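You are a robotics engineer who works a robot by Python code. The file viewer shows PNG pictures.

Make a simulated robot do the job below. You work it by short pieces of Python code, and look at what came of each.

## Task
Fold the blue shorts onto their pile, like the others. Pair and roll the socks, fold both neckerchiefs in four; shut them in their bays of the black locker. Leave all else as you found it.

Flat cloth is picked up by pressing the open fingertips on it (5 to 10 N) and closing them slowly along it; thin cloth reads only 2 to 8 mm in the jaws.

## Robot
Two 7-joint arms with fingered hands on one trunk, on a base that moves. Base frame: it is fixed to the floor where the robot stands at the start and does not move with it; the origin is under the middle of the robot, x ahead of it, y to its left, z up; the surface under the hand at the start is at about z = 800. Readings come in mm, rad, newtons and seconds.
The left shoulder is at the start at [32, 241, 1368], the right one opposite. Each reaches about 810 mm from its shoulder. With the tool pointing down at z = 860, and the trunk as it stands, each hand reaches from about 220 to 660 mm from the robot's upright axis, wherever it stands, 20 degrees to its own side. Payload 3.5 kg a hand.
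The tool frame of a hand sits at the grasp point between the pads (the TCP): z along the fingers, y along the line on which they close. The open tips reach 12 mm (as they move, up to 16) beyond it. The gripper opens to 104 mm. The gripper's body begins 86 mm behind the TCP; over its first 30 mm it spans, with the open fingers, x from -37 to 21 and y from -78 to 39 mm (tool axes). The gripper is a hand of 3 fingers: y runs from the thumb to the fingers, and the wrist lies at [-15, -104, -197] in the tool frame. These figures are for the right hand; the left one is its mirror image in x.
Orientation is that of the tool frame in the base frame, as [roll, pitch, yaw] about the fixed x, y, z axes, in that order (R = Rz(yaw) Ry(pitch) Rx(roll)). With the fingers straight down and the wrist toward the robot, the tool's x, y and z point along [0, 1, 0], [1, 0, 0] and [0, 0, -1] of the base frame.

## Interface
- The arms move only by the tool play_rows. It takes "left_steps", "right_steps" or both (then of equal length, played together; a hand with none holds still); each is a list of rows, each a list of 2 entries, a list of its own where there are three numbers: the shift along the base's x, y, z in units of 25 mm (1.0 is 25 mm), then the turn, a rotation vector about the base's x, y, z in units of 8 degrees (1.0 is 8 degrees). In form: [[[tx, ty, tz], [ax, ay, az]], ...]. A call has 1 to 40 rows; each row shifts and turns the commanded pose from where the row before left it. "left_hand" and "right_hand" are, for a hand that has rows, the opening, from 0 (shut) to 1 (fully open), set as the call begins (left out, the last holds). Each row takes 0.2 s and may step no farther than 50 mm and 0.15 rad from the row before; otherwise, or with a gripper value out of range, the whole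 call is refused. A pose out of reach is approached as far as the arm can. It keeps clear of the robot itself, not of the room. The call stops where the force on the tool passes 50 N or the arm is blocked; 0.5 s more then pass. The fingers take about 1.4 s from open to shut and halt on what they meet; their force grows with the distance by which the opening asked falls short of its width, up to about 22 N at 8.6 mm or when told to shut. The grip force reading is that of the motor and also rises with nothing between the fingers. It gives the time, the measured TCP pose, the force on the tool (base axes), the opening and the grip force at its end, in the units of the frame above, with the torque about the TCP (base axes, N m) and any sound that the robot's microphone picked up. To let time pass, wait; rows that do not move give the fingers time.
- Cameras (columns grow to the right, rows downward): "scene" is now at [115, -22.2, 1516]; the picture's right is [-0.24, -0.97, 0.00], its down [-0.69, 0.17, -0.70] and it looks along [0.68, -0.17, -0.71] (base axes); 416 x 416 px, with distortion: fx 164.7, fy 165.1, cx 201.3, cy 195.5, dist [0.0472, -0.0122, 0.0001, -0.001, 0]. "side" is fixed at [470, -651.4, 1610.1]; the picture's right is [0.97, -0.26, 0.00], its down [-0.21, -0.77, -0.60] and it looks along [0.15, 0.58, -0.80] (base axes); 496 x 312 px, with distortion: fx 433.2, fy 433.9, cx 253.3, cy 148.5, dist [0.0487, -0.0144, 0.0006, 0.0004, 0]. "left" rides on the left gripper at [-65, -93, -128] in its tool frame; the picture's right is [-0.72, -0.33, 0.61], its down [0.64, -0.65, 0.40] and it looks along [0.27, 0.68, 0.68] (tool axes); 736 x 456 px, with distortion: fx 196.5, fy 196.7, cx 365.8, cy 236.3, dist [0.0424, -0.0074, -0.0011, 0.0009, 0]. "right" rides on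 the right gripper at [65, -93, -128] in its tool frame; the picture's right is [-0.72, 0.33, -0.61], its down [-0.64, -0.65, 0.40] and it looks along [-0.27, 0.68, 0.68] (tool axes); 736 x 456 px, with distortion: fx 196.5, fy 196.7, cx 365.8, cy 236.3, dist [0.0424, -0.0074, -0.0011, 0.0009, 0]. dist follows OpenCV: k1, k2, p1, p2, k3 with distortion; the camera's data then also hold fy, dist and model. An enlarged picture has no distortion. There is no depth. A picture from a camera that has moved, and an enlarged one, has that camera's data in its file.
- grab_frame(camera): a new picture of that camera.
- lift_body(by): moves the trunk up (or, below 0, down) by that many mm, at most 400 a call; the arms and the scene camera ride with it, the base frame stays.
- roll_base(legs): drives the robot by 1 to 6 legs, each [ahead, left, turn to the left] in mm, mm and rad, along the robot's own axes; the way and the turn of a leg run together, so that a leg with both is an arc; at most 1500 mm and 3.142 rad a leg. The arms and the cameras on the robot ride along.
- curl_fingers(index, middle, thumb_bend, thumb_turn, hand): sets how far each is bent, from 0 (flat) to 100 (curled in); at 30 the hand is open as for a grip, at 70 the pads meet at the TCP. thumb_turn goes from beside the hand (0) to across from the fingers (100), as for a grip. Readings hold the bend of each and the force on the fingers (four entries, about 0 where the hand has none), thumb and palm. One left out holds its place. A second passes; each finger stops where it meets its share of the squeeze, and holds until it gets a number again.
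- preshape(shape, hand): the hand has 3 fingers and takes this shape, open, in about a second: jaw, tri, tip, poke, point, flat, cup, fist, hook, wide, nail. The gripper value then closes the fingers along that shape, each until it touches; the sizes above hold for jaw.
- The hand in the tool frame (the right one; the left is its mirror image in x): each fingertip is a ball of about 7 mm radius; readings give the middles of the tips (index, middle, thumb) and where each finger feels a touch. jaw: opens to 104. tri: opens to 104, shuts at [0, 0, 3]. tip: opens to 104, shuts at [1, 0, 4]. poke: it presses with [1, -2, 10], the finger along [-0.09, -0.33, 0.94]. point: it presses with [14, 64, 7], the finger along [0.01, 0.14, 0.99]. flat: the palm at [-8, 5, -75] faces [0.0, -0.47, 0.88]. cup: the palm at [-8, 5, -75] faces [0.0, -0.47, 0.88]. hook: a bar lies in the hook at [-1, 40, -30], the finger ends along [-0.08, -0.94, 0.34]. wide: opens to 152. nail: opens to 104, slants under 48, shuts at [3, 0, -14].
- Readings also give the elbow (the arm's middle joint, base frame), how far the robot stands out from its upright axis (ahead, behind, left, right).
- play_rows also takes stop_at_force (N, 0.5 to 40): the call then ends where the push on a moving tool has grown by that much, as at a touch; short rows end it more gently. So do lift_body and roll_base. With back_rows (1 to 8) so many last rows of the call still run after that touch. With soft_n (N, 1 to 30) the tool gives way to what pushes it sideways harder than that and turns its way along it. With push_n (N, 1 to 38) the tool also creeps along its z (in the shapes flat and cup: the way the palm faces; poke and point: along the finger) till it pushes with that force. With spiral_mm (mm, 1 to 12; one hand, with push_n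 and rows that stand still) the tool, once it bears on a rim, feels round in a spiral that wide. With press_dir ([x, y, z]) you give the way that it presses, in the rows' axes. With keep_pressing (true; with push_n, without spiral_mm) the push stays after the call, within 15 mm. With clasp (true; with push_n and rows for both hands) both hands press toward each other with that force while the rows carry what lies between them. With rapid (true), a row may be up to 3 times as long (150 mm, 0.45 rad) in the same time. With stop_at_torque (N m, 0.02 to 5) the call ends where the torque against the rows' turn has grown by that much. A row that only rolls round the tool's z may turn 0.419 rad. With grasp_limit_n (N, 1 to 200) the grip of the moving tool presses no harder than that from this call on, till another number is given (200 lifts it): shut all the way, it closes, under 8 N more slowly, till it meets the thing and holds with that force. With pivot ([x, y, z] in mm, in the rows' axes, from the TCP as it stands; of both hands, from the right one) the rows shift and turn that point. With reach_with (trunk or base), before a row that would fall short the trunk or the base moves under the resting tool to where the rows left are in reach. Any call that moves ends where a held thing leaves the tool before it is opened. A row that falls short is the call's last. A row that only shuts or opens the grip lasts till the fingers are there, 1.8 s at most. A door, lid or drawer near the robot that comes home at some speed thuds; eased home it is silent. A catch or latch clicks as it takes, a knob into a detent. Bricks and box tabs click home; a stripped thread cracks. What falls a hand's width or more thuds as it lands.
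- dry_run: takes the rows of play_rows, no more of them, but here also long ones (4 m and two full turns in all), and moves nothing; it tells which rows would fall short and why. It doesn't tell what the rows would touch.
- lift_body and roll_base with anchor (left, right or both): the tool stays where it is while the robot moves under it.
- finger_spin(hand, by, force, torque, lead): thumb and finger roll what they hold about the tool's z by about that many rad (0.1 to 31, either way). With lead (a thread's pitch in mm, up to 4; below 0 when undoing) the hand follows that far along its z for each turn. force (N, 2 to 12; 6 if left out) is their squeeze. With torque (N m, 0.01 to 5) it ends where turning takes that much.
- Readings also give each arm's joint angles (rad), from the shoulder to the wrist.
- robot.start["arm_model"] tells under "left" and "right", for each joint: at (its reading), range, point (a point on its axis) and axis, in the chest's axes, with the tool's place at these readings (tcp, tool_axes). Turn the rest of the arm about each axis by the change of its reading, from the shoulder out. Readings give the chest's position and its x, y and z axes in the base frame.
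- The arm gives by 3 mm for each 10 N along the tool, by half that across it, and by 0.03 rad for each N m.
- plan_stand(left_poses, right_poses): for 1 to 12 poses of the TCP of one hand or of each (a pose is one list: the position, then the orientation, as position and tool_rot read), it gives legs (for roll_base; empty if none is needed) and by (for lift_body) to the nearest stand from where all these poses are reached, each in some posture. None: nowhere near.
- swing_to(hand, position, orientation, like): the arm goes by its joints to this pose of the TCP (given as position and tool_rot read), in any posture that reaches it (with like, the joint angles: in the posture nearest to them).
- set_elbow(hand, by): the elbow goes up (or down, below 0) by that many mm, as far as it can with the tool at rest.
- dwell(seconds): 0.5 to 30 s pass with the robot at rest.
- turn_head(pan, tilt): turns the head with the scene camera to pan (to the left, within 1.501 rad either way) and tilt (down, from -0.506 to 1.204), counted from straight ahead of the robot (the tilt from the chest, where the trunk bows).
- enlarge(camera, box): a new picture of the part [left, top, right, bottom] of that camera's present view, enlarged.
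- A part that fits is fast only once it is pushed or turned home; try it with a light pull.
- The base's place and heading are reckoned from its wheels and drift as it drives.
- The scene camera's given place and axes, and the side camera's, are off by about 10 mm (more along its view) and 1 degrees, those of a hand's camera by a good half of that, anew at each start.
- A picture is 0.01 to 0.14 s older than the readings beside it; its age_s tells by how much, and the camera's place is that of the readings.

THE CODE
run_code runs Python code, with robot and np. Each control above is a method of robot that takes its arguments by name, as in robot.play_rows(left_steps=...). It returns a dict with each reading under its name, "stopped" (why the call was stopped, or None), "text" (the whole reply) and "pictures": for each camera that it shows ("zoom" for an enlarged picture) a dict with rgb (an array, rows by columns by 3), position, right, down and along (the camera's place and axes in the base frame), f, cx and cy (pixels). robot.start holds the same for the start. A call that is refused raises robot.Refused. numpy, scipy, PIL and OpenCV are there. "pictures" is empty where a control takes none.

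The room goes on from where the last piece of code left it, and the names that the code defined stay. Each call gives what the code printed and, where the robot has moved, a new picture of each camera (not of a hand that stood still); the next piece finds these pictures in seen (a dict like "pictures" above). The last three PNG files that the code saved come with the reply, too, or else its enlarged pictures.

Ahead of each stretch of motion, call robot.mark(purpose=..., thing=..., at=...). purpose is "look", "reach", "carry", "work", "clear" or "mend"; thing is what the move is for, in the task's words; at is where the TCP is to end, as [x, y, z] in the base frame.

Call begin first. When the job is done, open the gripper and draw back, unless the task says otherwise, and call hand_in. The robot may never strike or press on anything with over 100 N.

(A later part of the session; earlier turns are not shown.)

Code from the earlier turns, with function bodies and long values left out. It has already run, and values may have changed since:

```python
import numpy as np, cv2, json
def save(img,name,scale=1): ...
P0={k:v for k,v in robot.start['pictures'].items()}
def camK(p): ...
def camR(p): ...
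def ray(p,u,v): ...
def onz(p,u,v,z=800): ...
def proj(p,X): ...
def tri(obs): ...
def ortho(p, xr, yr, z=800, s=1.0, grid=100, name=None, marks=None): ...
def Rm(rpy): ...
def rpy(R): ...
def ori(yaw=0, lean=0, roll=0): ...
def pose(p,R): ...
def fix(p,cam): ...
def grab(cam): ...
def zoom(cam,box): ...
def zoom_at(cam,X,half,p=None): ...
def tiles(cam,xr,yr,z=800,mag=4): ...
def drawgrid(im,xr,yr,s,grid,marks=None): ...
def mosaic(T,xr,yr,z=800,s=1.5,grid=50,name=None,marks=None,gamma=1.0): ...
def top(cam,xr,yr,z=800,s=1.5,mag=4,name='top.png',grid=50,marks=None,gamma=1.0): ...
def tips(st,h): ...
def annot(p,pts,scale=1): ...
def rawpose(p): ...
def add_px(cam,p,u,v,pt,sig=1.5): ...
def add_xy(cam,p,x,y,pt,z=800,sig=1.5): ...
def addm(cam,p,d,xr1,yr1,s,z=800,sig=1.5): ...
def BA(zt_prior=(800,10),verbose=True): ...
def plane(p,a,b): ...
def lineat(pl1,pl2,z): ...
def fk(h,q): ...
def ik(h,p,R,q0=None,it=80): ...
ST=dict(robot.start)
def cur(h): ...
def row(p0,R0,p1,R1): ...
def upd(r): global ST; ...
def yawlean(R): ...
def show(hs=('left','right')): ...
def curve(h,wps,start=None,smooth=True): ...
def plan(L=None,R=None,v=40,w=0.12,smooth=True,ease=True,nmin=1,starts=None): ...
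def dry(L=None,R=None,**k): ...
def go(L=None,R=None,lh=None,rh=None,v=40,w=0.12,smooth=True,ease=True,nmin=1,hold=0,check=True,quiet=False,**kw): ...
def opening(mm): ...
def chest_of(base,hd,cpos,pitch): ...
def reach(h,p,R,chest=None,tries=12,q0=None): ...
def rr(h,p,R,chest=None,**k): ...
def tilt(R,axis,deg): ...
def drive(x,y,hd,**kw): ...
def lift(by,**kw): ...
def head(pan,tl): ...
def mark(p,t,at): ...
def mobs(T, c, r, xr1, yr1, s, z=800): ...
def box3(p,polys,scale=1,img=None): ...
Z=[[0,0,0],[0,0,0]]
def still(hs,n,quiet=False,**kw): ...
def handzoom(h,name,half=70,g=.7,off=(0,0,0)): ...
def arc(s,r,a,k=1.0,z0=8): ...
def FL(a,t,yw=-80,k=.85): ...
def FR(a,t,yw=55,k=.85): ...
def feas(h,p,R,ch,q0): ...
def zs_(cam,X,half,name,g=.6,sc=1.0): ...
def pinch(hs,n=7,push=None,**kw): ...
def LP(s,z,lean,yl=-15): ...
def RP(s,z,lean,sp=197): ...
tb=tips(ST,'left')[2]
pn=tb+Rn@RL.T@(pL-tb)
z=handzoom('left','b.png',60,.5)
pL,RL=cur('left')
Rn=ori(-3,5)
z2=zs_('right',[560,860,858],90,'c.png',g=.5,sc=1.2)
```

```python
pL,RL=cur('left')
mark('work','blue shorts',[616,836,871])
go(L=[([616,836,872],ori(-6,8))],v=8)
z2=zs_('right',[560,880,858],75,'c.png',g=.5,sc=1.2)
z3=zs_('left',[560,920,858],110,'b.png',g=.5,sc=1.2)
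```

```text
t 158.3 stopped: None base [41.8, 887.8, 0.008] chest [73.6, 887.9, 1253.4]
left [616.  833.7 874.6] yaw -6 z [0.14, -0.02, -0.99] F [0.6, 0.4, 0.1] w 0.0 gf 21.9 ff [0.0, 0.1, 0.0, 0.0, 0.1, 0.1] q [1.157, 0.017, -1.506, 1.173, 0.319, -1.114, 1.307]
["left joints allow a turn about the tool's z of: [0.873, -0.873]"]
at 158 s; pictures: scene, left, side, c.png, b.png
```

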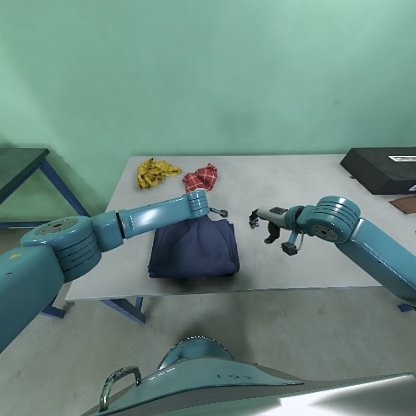

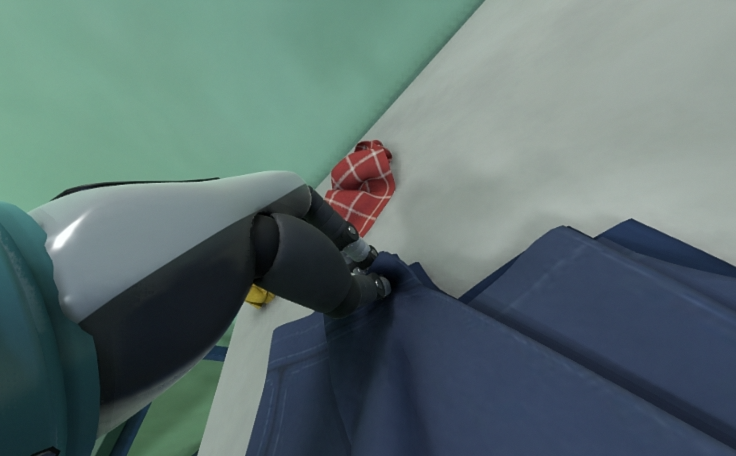

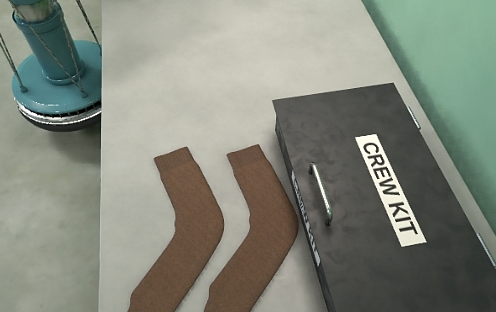

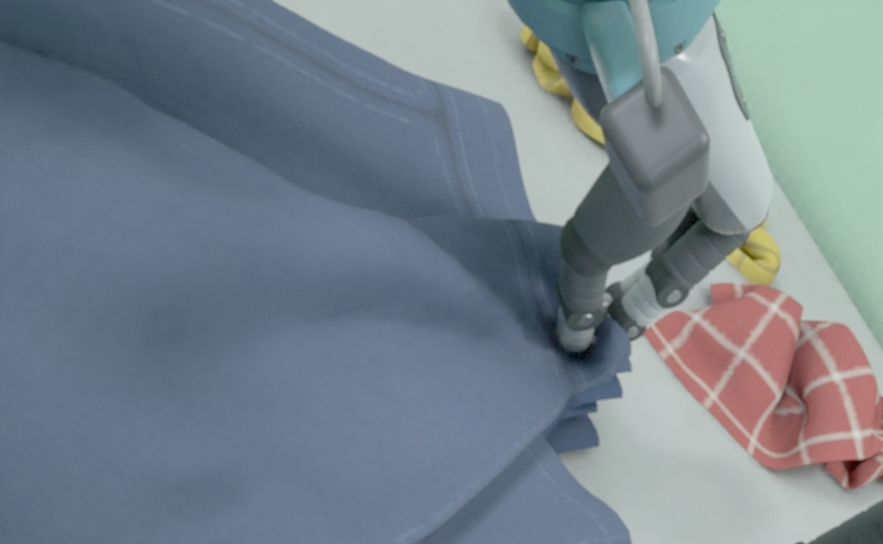

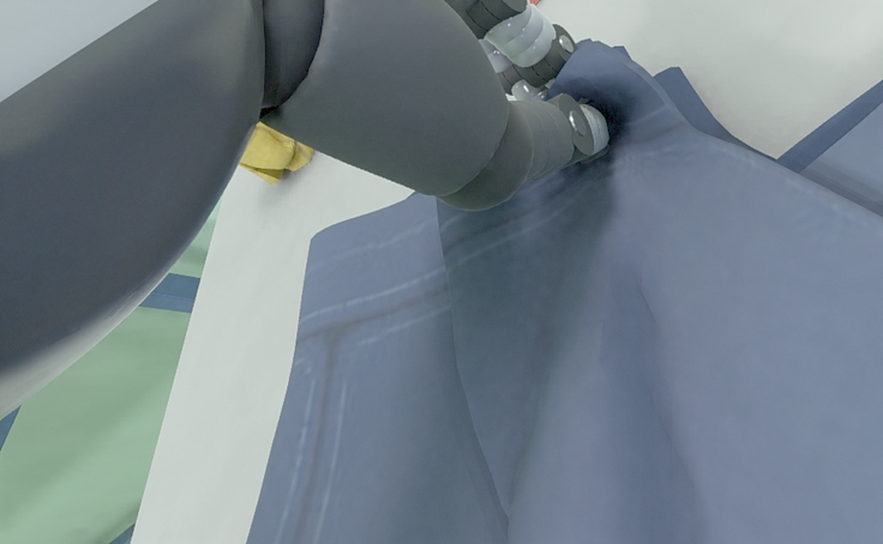

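```python
pL,RL=cur('left')
mark('work','blue shorts',[572,990,866])
go(L=[(pL+[6,6,2],RL)],lh=opening(30),ease=False,nmin=3,quiet=True)
Rw=ori(-10,-3)
go(L=[(pL+[22,10,22],RL),([590,900,915],Rw),([570,945,895],Rw),([570,946,874],Rw)],lh=opening(88),v=22,quiet=True)
still(['left'],4,push_n=2.5)
print(tips(ST,'left'))
z2=zs_('right',[560,900,858],75,'c.png',g=.5,sc=1.2)
z3=zs_('left',[570,920,858],110,'b.png',g=.5,sc=1.2)
```

```text
t 162.9 stopped: None base [41.8, 887.8, 0.008] chest [72.7, 886.7, 1254.8]
left [568.5 945.4 871.5] yaw -10 z [-0.05, 0.01, -1.0] F [-0.1, 0.1, 0.8] w 88.9 gf 0.1 ff [0.0, 0.0, 0.0, 0.0, 0.0, 0.0] q [1.136, 0.394, -1.443, 1.567, 0.555, -1.187, 1.11]
["left joints allow a turn about the tool's z of: [1.745, -1.745]"]
[[617.1 931.  865.1]
 [620.6 946.6 864.8]
 [517.5 954.5 871.6]]
at 163 s; pictures: scene, left, side, c.png, b.png
```

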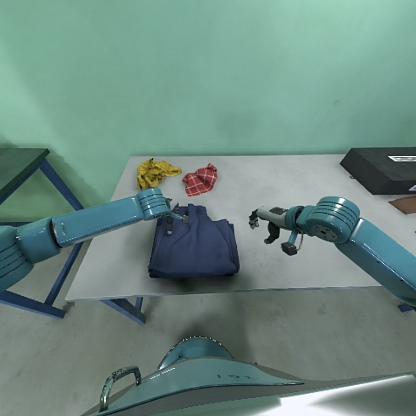

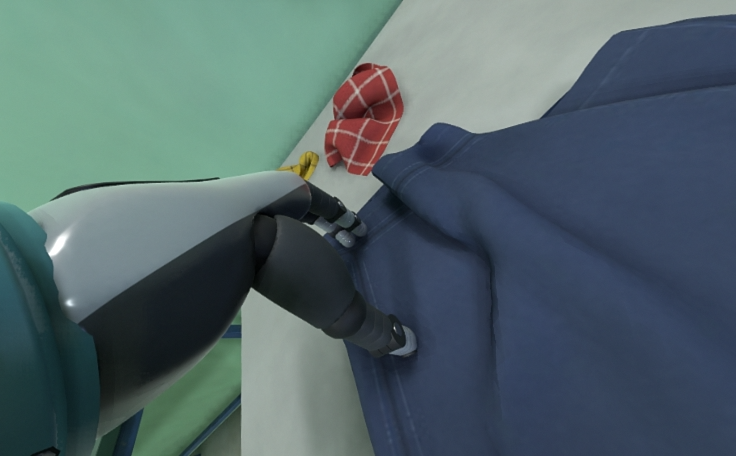

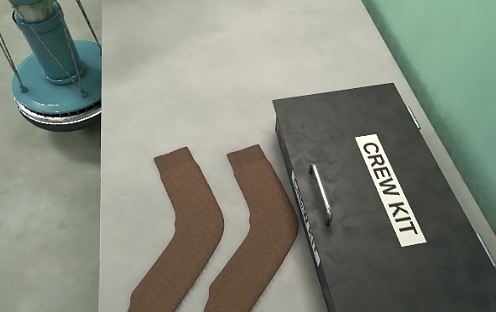

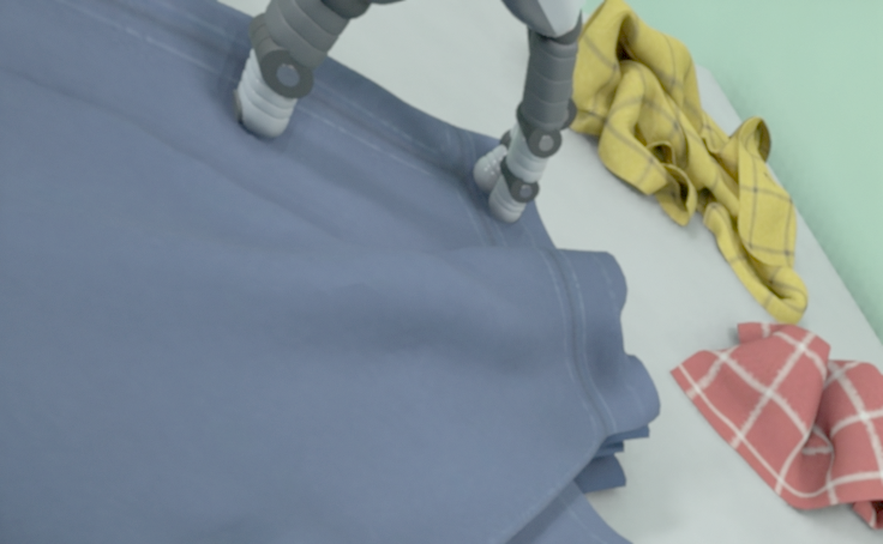

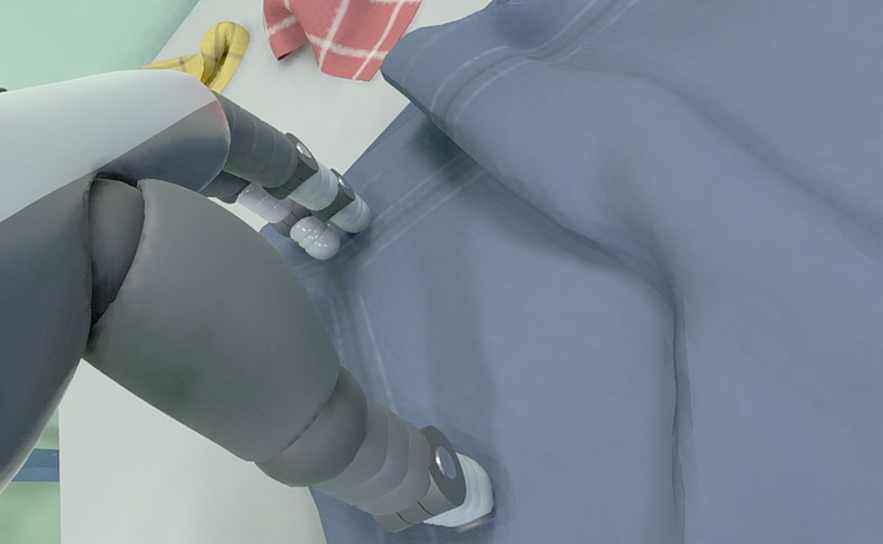

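```python
still(['left'],4,push_n=3.5)
r=upd(robot.play_rows(left_steps=[[[0.008,0.2,0],[0,0,0]]]*8,push_n=3));show(['left'])
z2=zs_('right',[560,900,858],75,'c.png',g=.5,sc=1.2)
z3=zs_('left',[570,930,858],110,'b.png',g=.5,sc=1.2)
```

```text
t 164.2 stopped: None base [41.8, 887.8, 0.008] chest [72.5, 886.7, 1254.8]
left [567.5 946.2 868.5] yaw -10 z [-0.05, 0.02, -1.0] F [0.3, 0.6, 2.5] w 85.9 gf 0.1 ff [0.1, 0.1, 0.0, 0.1, 0.0, 0.0] q [1.129, 0.394, -1.445, 1.564, 0.546, -1.182, 1.112]
["left joints allow a turn about the tool's z of: [1.745, -1.571]"]
t 166.3 stopped: None base [41.8, 887.8, 0.008] chest [72.5, 886.6, 1254.8]
left [570.8 986.2 868.9] yaw -10 z [-0.04, 0.01, -1.0] F [0.1, -0.8, 2.7] w 88.6 gf 0.0 ff [0.0, 0.0, 0.0, 0.0, 0.1, 0.1] q [1.117, 0.508, -1.426, 1.623, 0.567, -1.14, 1.068]
["left joints allow a turn about the tool's z of: [1.745, -1.92]"]
at 166 s; pictures: scene, left, side, c.png, b.png
```

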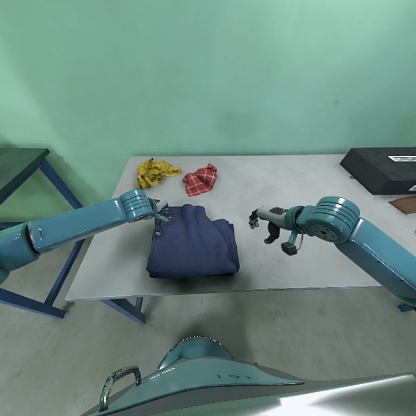

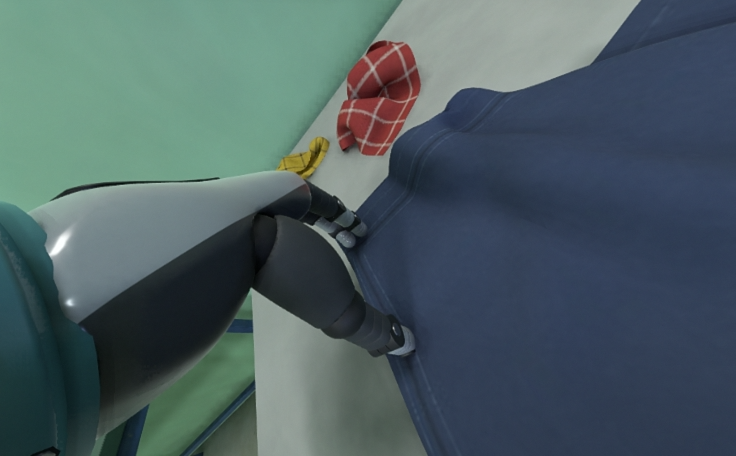

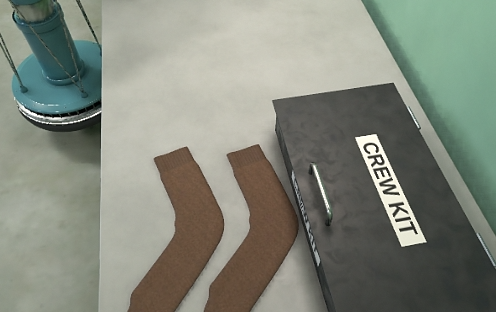

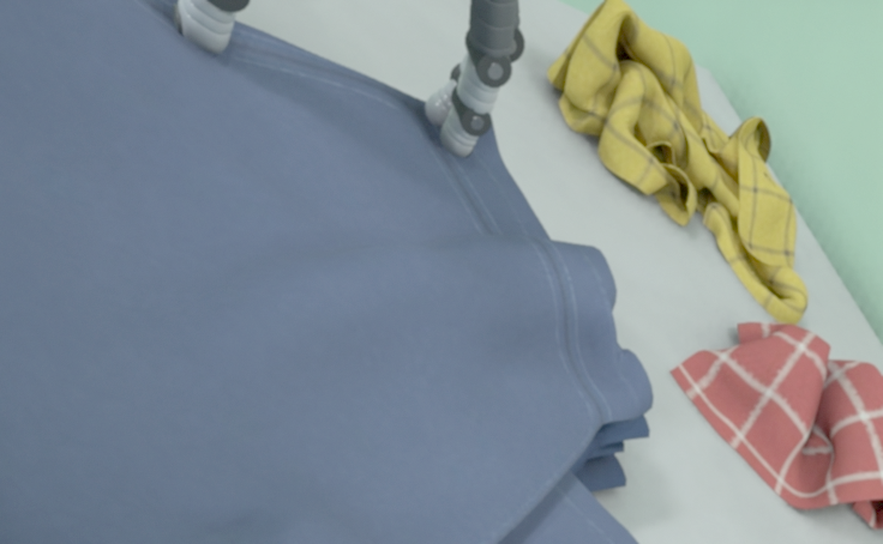

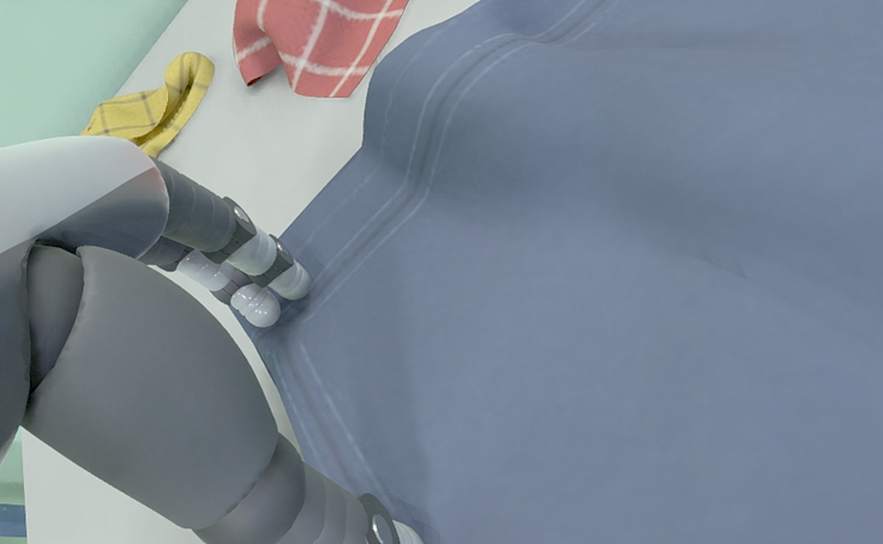

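```python
r=upd(robot.play_rows(left_steps=[[[0.008,0.15,0],[0,0,0]]]*3,push_n=3))
pL,RL=cur('left')
mark('clear','blue shorts',[470,1110,960])
go(L=[(pL+[0,0,30],RL),([520,1060,945],ori(-15)),([470,1110,960],ori(-20))],v=30)
T5=top('scene',(330,720),(680,1080),z=858,s=2,mag=4,name='a.png',gamma=.55)
z2=zs_('right',[540,880,858],110,'c.png',g=.5,sc=1.2)
z3=zs_('left',[540,900,858],130,'b.png',g=.5,sc=1.2)
```

```text
t 169.6 stopped: None base [41.8, 887.8, 0.008] chest [73.0, 886.8, 1254.6]
left [ 466.9 1108.2  960.5] yaw -20 z [-0.0, -0.0, -1.0] F [-0.2, -0.5, 0.2] w 88.5 gf 0.0 ff [0.0, 0.0, 0.1, 0.1, 0.1, 0.0] q [1.141, 1.148, -1.346, 2.26, 0.768, -1.058, 0.888]
["left joints allow a turn about the tool's z of: [3.665, -2.094]"]
at 170 s; pictures: scene, left, side, a.png, c.png, b.png
```

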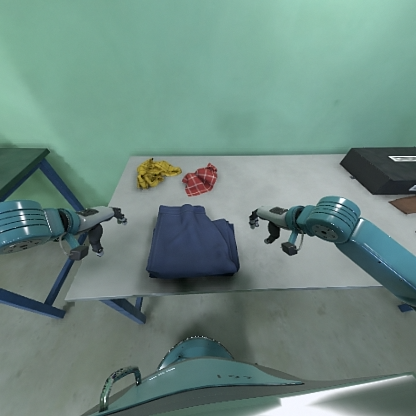

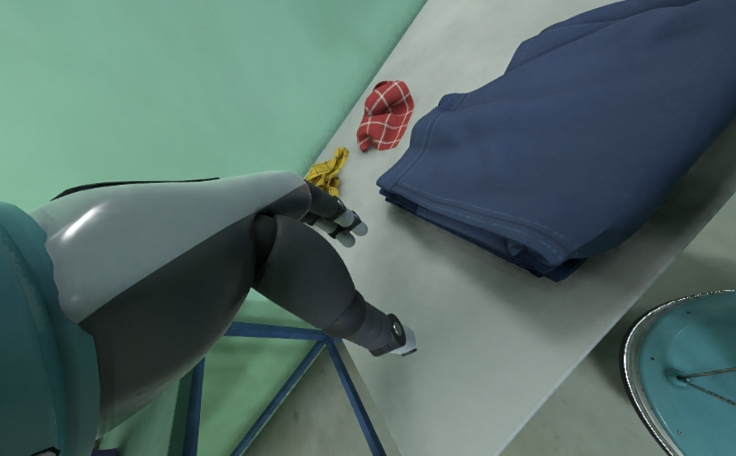

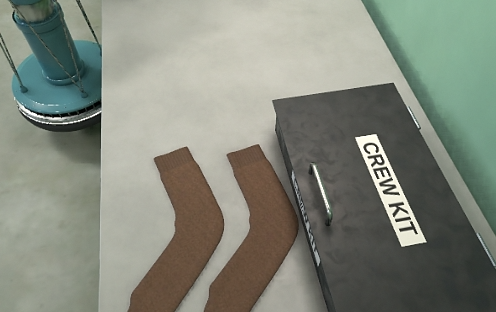

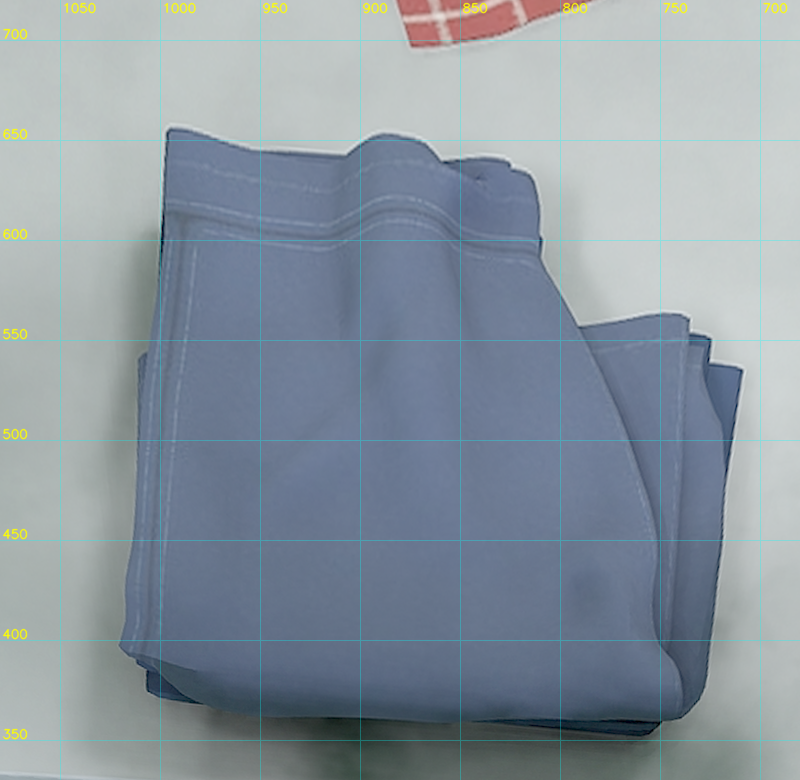

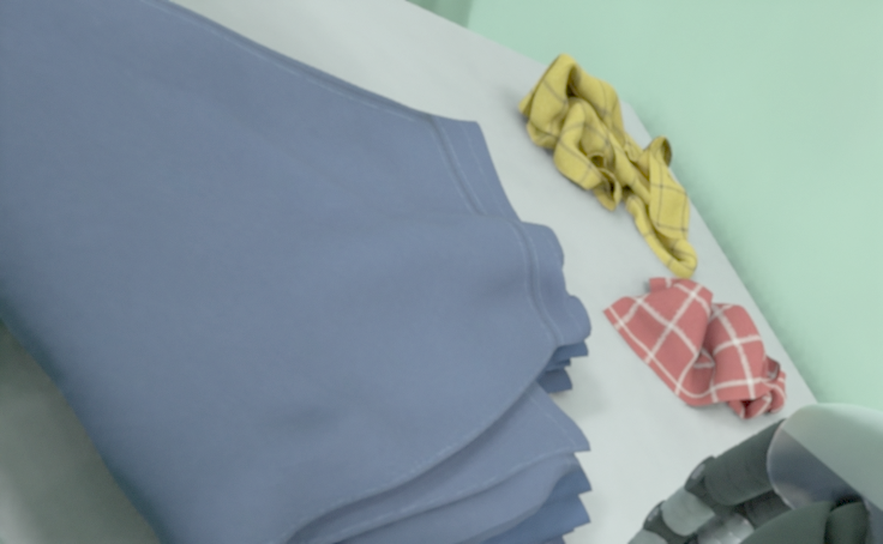

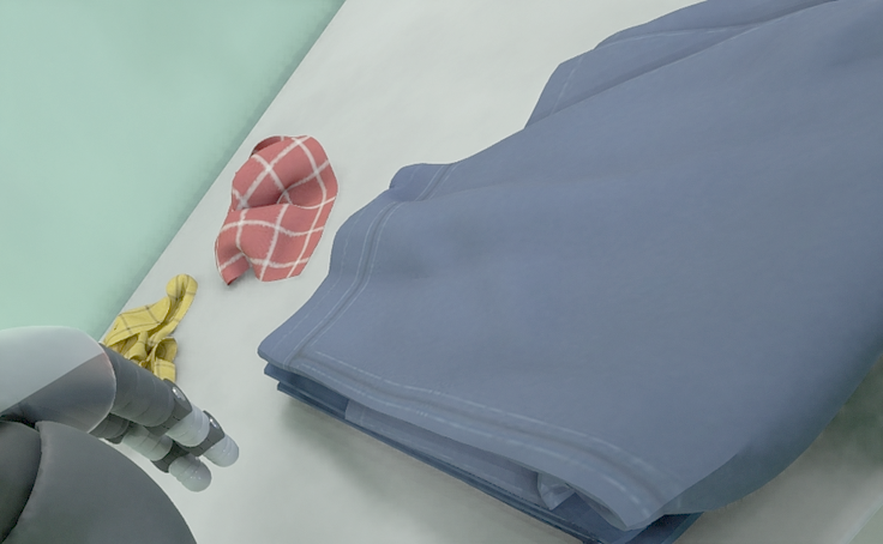

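```python
p0=fix(P0['scene'],'scene')
for n,uv,z in(('wood corner',(302,160),780),('wood front',(348,204),780),('wood leg foot',(316,293),0),('wood leg foot2',(322,276),0),('table leg foot',(259,305),0),('table corner',(327,270),802),('table far corner',(262,172),802)):
    print(n,onz(p0,*uv,z))
print(ST['stands out'],ST['left_elbow'],ST['right_elbow'])
```

```text
wood corner [  998.9 -1082.8   780. ]
wood front [  537.2 -1035.9   780. ]
wood leg foot [  264.2 -1046.2     0. ]
wood leg foot2 [  361.3 -1191.7     0. ]
table leg foot [ 298.2 -558.5    0. ]
table corner [ 246.4 -607.2  802. ]
table far corner [ 909.  -681.4  802. ]
[504.0, 240.0, 570.0, 535.0] [224.1, 1391.5, 1182.1] [162.9, 428.0, 1053.7]
at 170 s; pictures: none, as the robot has not moved
```

```python
mark('reach','socks',[470,-400,940])
drive(55,-215,-2)
show()
T6=top('scene',(240,760),(-620,120),z=805,s=1.8,mag=3,name='a.png',gamma=.8)
TR6=top('right',(240,760),(-620,120),z=805,s=1.4,mag=2,name='b.png',gamma=.8)
TL6=top('left',(240,760),(-620,120),z=805,s=1.4,mag=2,name='c.png',gamma=.8)
```

```text
leg [28.04, -1102.61, -0.04] took 5.8
t 175.4 stopped: None base [54.9, -211.2, -0.028] chest [89.3, -212.1, 1254.4]
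left [489.5  -3.  957.9] yaw -22 z [-0.01, -0.0, -1.0] F [0.0, 0.2, 0.2] w 88.5 gf 0.0 ff [0.0, 0.0, 0.0, 0.1, 0.1, 0.0] q [1.143, 1.147, -1.346, 2.258, 0.768, -1.059, 0.888]
right [ 456.7 -450.5  938.8] yaw 18 z [-0.0, 0.0, -1.0] F [0.2, 0.5, 0.5] w 42.6 gf 0.0 ff [0.0, 0.0, 0.0, 0.0, 0.0, 0.0] q [0.281, 0.846, -0.391, 2.306, 0.648, -1.356, 0.461]
at 175 s; pictures: scene, right, left, side, a.png, b.png, c.png
```

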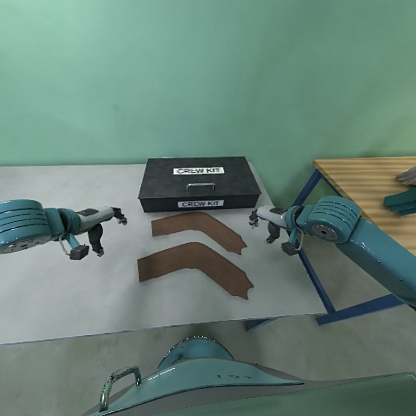

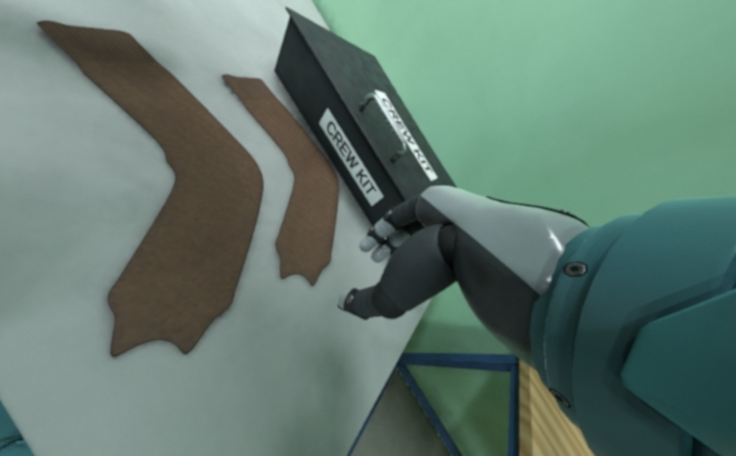

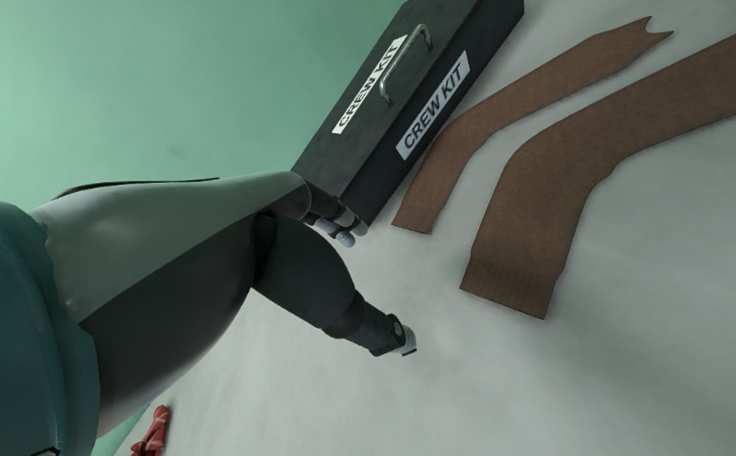

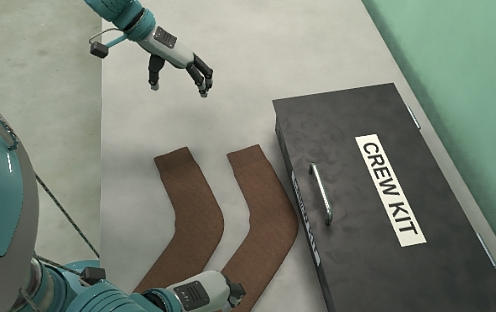

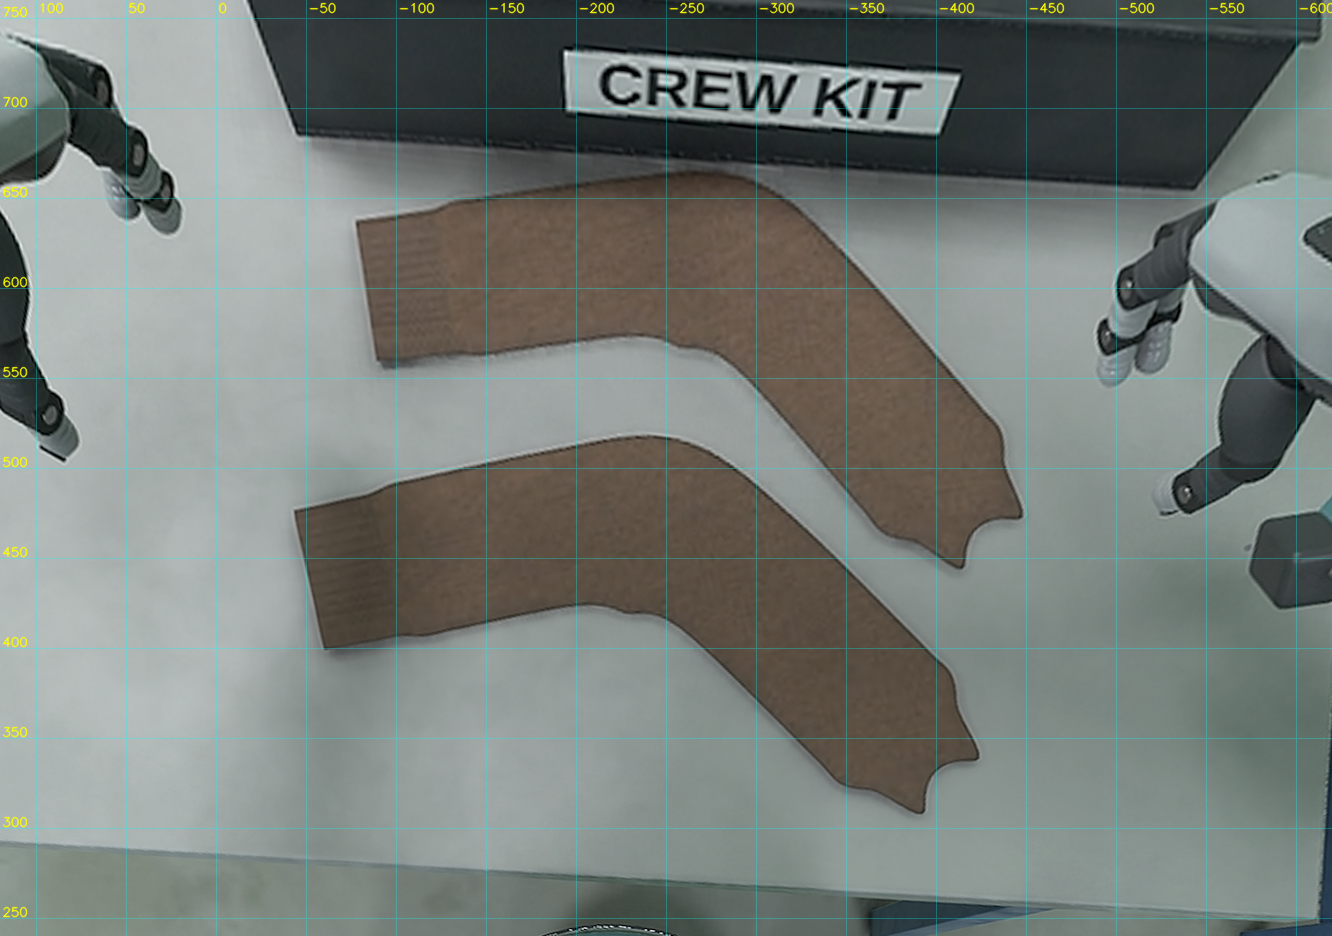

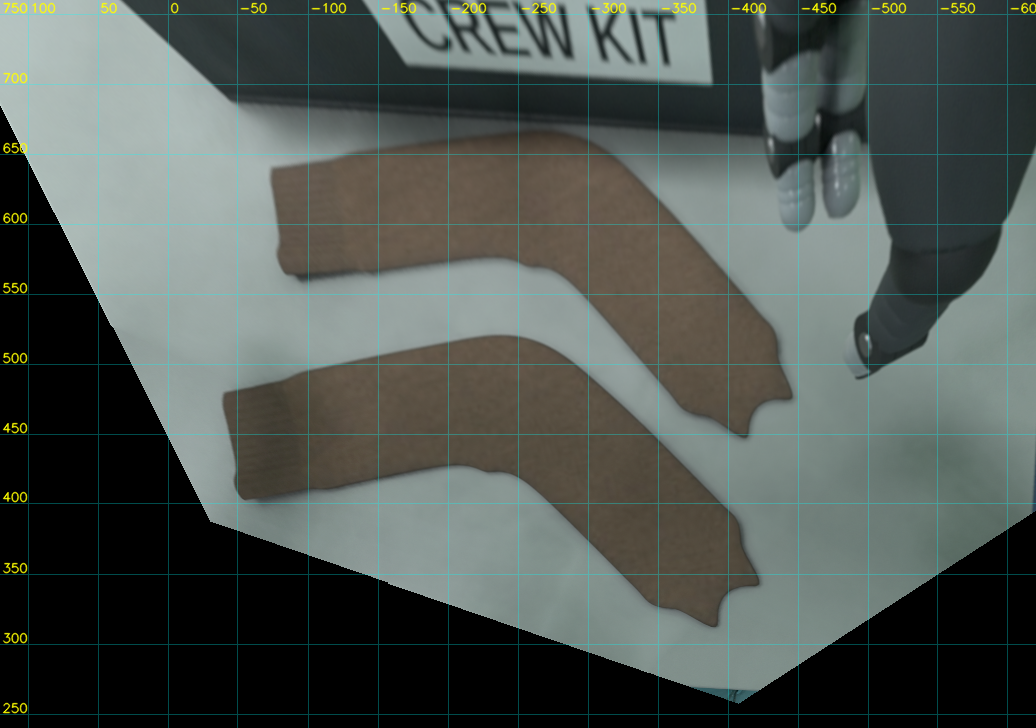

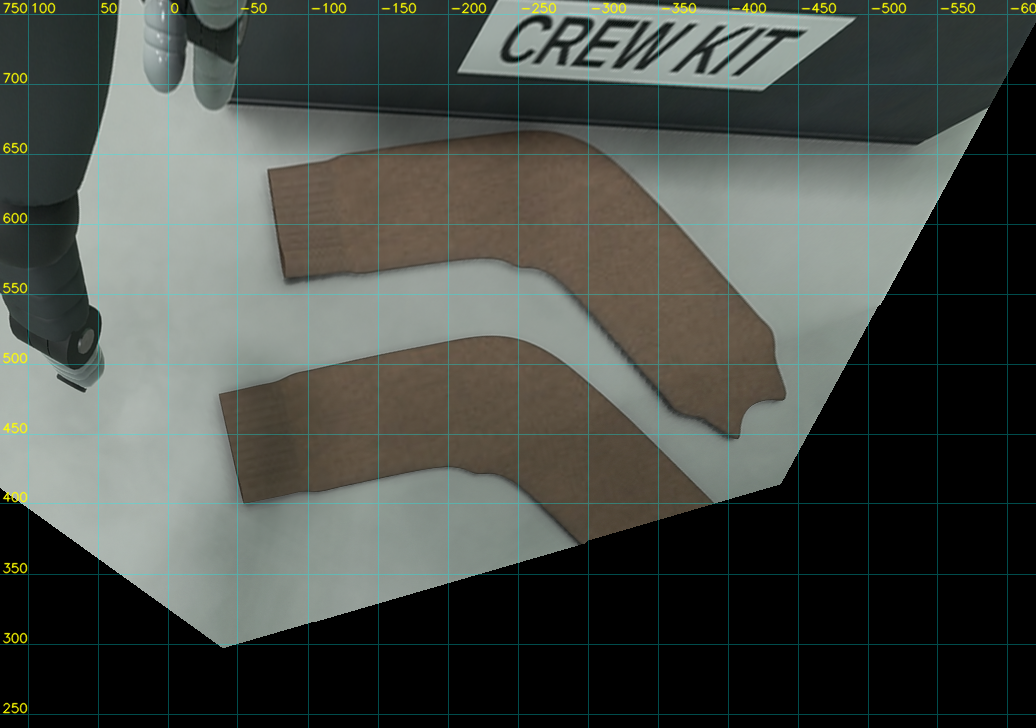

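```python
def dv(deg): return np.array([np.cos(np.radians(deg)),np.sin(np.radians(deg)),0.])
def P3(x,y,z=0): return np.array([x,y,z],float)
def close_in(moves,n=6,push=5,extra=1):
    # shut slowly while each hand shifts by moves[h], so that one side of the pinch stays put
    a={}
    for h,m in moves.items():
        a[h+'_steps']=[[[float(c) for c in np.array(m)/n/25],[0,0,0]]]*n+[Z]*extra; a[h+'_hand']=0
    k={'push_n':push} if push else {}
    upd(robot.play_rows(grasp_limit_n=7,**a,**k))
    return still(list(moves),2,grasp_limit_n=200,**{h+'_hand':0 for h in moves},**({'push_n':min(push,4)} if push else {}))
gL=P3(600,-78)+14*dv(-81);gR=P3(469,-414)+14*dv(41)
RL=ori(-81,2.5);RR=ori(41,2.5)
mark('reach','socks',gL+[0,0,814])
go(L=[(gL+[-15,25,885],ori(-65)),(gL+[0,0,840],RL),(gL+[0,0,817],RL)],R=[(gR+[-8,-15,880],ori(35)),(gR+[0,0,840],RR),(gR+[0,0,817],RR)],lh=opening(33),rh=opening(33),v=28,quiet=True)
still(['left','right'],4,push_n=5)
print(tips(ST,'left'),tips(ST,'right'))
def two(name,half=55,g=.7):
    a=zoom_at('left',cur('left')[0],half)['rgb'];b=zoom_at('right',cur('right')[0],half)['rgb']
    save(255*(np.hstack([a[:,90:-90],b[:,90:-90]])/255)**g,name)
two('a.png')
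```

```text
t 179.3 stopped: None base [54.8, -211.5, -0.028] chest [87.1, -212.7, 1253.5]
left [599.7 -92.2 813.6] yaw -81 z [0.01, -0.04, -1.0] F [-0.8, 1.4, 5.4] w 33.0 gf 0.0 ff [0.0, 0.1, 0.1, 0.0, 5.8, 0.1] q [1.087, 0.456, -1.333, 0.949, 1.843, -0.897, -1.227]
right [ 480.4 -404.8  814. ] yaw 41 z [0.03, 0.03, -1.0] F [-1.1, -0.2, 6.8] w 33.8 gf 0.1 ff [0.0, 0.0, 0.0, 0.0, 5.8, 0.0] q [0.305, 0.716, -0.625, 1.861, 0.766, -0.901, -0.108]
["left joints allow a turn about the tool's z of: [0.349, -0.349]", "right joints allow a turn about the tool's z of: [1.745, -3.316]"]
[[ 597.4 -117.   810.4]
 [ 614.1 -113.2  811. ]
 [ 594.9  -69.2  809.9]] [[ 495.2 -385.   811.9]
 [ 504.7 -396.9  810.7]
 [ 462.3 -421.6  810. ]]
at 179 s; pictures: scene, right, left, side, a.png
```

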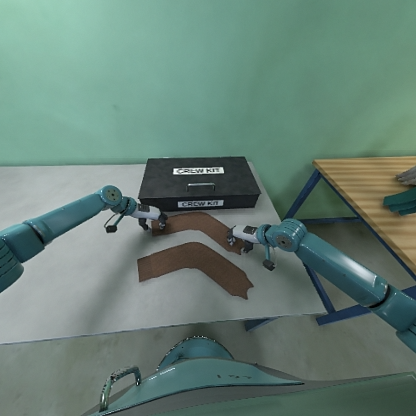

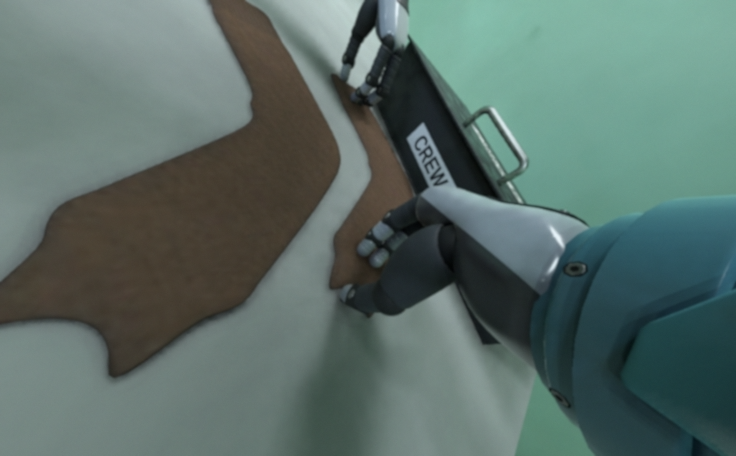

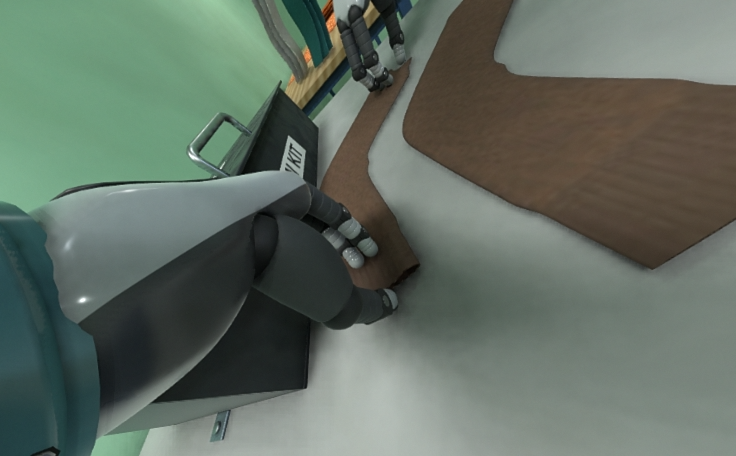

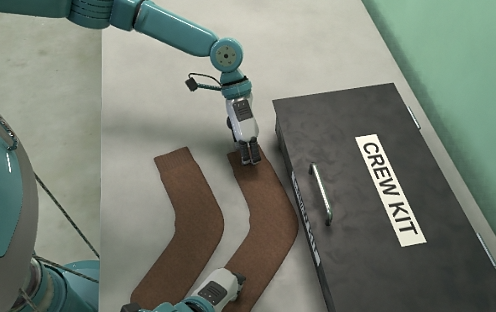

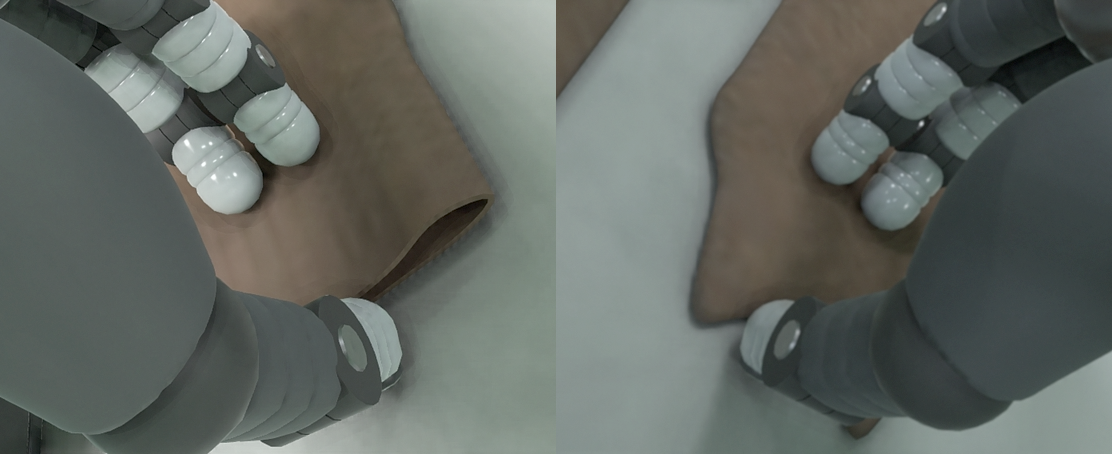

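```python
mark('work','socks',gL+[0,0,814])
close_in({'left':11*dv(-81),'right':11*dv(41)},n=5,push=6)
two('a.png')
pL,RL=cur('left');pR,RR=cur('right')
mark('carry','socks',pL+[-160,33,8])
go(L=[(pL+[3,-3,25],RL),(pL+[15,-10,70],RL)],R=[(pR+[5,3,25],RR),(pR+[25,8,70],RR)],v=20)
```

```text
t 181.9 stopped: None base [54.9, -211.5, -0.028] chest [88.8, -213.1, 1252.1]
left [ 602.  -103.8  814.6] yaw -81 z [0.01, -0.04, -1.0] F [-0.8, -0.2, 3.7] w 0.0 gf 21.8 ff [0.0, 0.0, 0.0, 0.1, 1.2, 0.0] q [1.091, 0.431, -1.335, 0.942, 1.831, -0.892, -1.208]
right [ 489.4 -399.8  813.3] yaw 41 z [0.04, 0.03, -1.0] F [1.6, 0.9, 3.7] w 0.2 gf 21.9 ff [0.0, 0.0, 0.0, 0.0, 0.0, 0.1] q [0.33, 0.688, -0.635, 1.838, 0.756, -0.911, -0.108]
["left joints allow a turn about the tool's z of: [0.349, -0.349]", "right joints allow a turn about the tool's z of: [1.745, -3.142]"]
t 183.9 stopped: None base [54.9, -211.5, -0.028] chest [89.2, -213.1, 1252.1]
left [ 617.8 -112.   880.7] yaw -81 z [0.01, -0.04, -1.0] F [-0.4, -0.9, 0.5] w 0.0 gf 22.2 ff [0.0, 0.0, 0.0, 0.1, 0.0, 0.1] q [1.201, 0.464, -1.319, 1.049, 1.792, -0.974, -1.056]
right [ 513.6 -392.5  881.5] yaw 41 z [0.03, 0.03, -1.0] F [0.4, 0.4, 0.1] w 0.2 gf 22.0 ff [0.0, 0.0, 0.0, 0.0, 0.0, 0.1] q [0.471, 0.686, -0.609, 1.922, 0.817, -1.101, -0.038]
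["left joints allow a turn about the tool's z of: [0.524, -3.142]", "right joints allow a turn about the tool's z of: [1.92, -3.142]"]
at 184 s; pictures: scene, right, left, side, a.png
```

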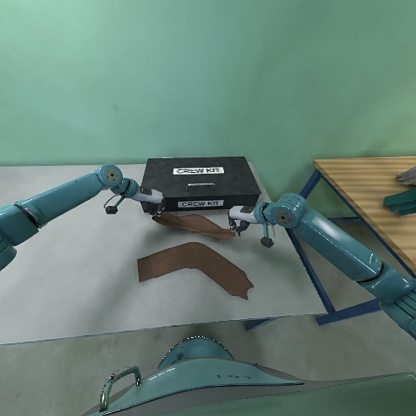

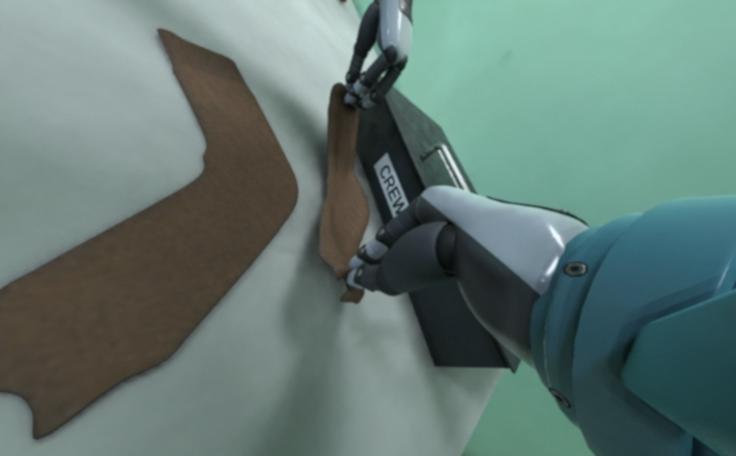

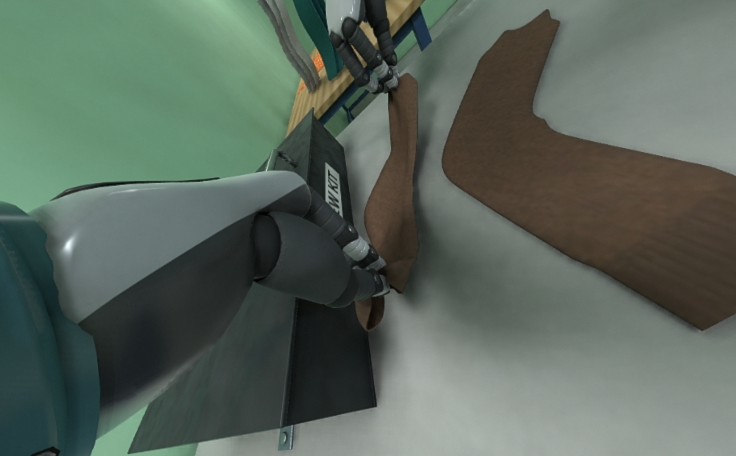

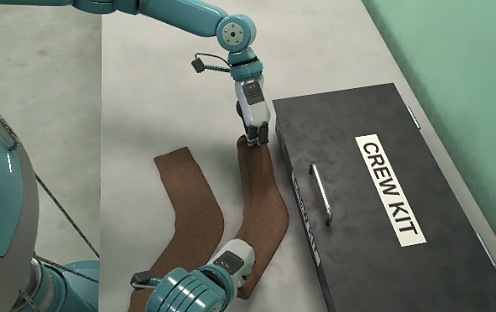

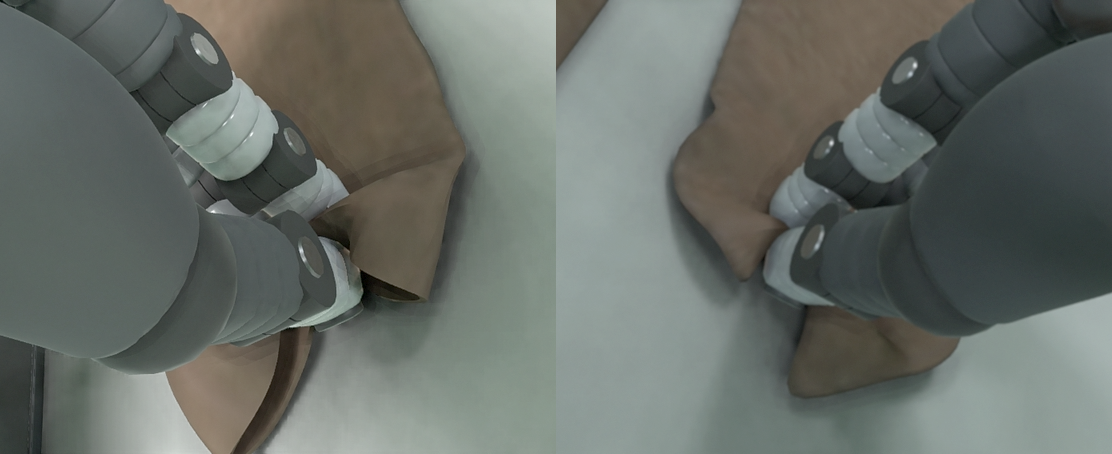

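```python
fL=P3(440,-46)+26*dv(-78);fR=P3(334,-394)+25*dv(46);pn=dv(-16)
RL2=ori(-78,2);RR2=ori(46,2)
Lp=[(pL+[5,-8,112],RL),(fL+60*pn+[0,-8,930],RL2),(fL+45*pn+[0,-7,885],RL2),(fL+18*pn+[0,-3,845],RL2),(fL+[0,0,821],RL2)]
Rp=[(pR+[15,8,112],RR),(fR+60*pn+[2,8,930],RR2),(fR+45*pn+[2,7,885],RR2),(fR+18*pn+[0,3,845],RR2),(fR+[0,0,821],RR2)]
go(L=Lp,R=Rp,v=22)
T6=top('scene',(240,640),(-520,40),z=808,s=2,mag=3,name='a.png',gamma=.7)
```

```text
t 191.0 stopped: None base [54.9, -211.5, -0.028] chest [88.3, -212.1, 1254.3]
left [445.4 -73.7 820.8] yaw -78 z [0.01, -0.04, -1.0] F [-0.7, 0.0, -0.1] w 0.0 gf 22.7 ff [0.0, 0.0, 0.1, 0.1, 0.0, 0.0] q [0.998, 0.915, -1.532, 1.822, 1.415, -0.595, -0.59]
right [ 351.4 -374.7  822.5] yaw 46 z [0.03, 0.03, -1.0] F [-0.3, -0.4, -0.4] w 0.2 gf 21.9 ff [0.0, 0.0, 0.0, 0.1, 0.0, 0.0] q [-0.031, 0.846, -0.642, 2.265, 0.485, -0.895, 0.096]
["left joints allow a turn about the tool's z of: [3.142, -2.618]", "right joints allow a turn about the tool's z of: [1.396, -4.538]"]
at 191 s; pictures: scene, right, left, side, a.png
```

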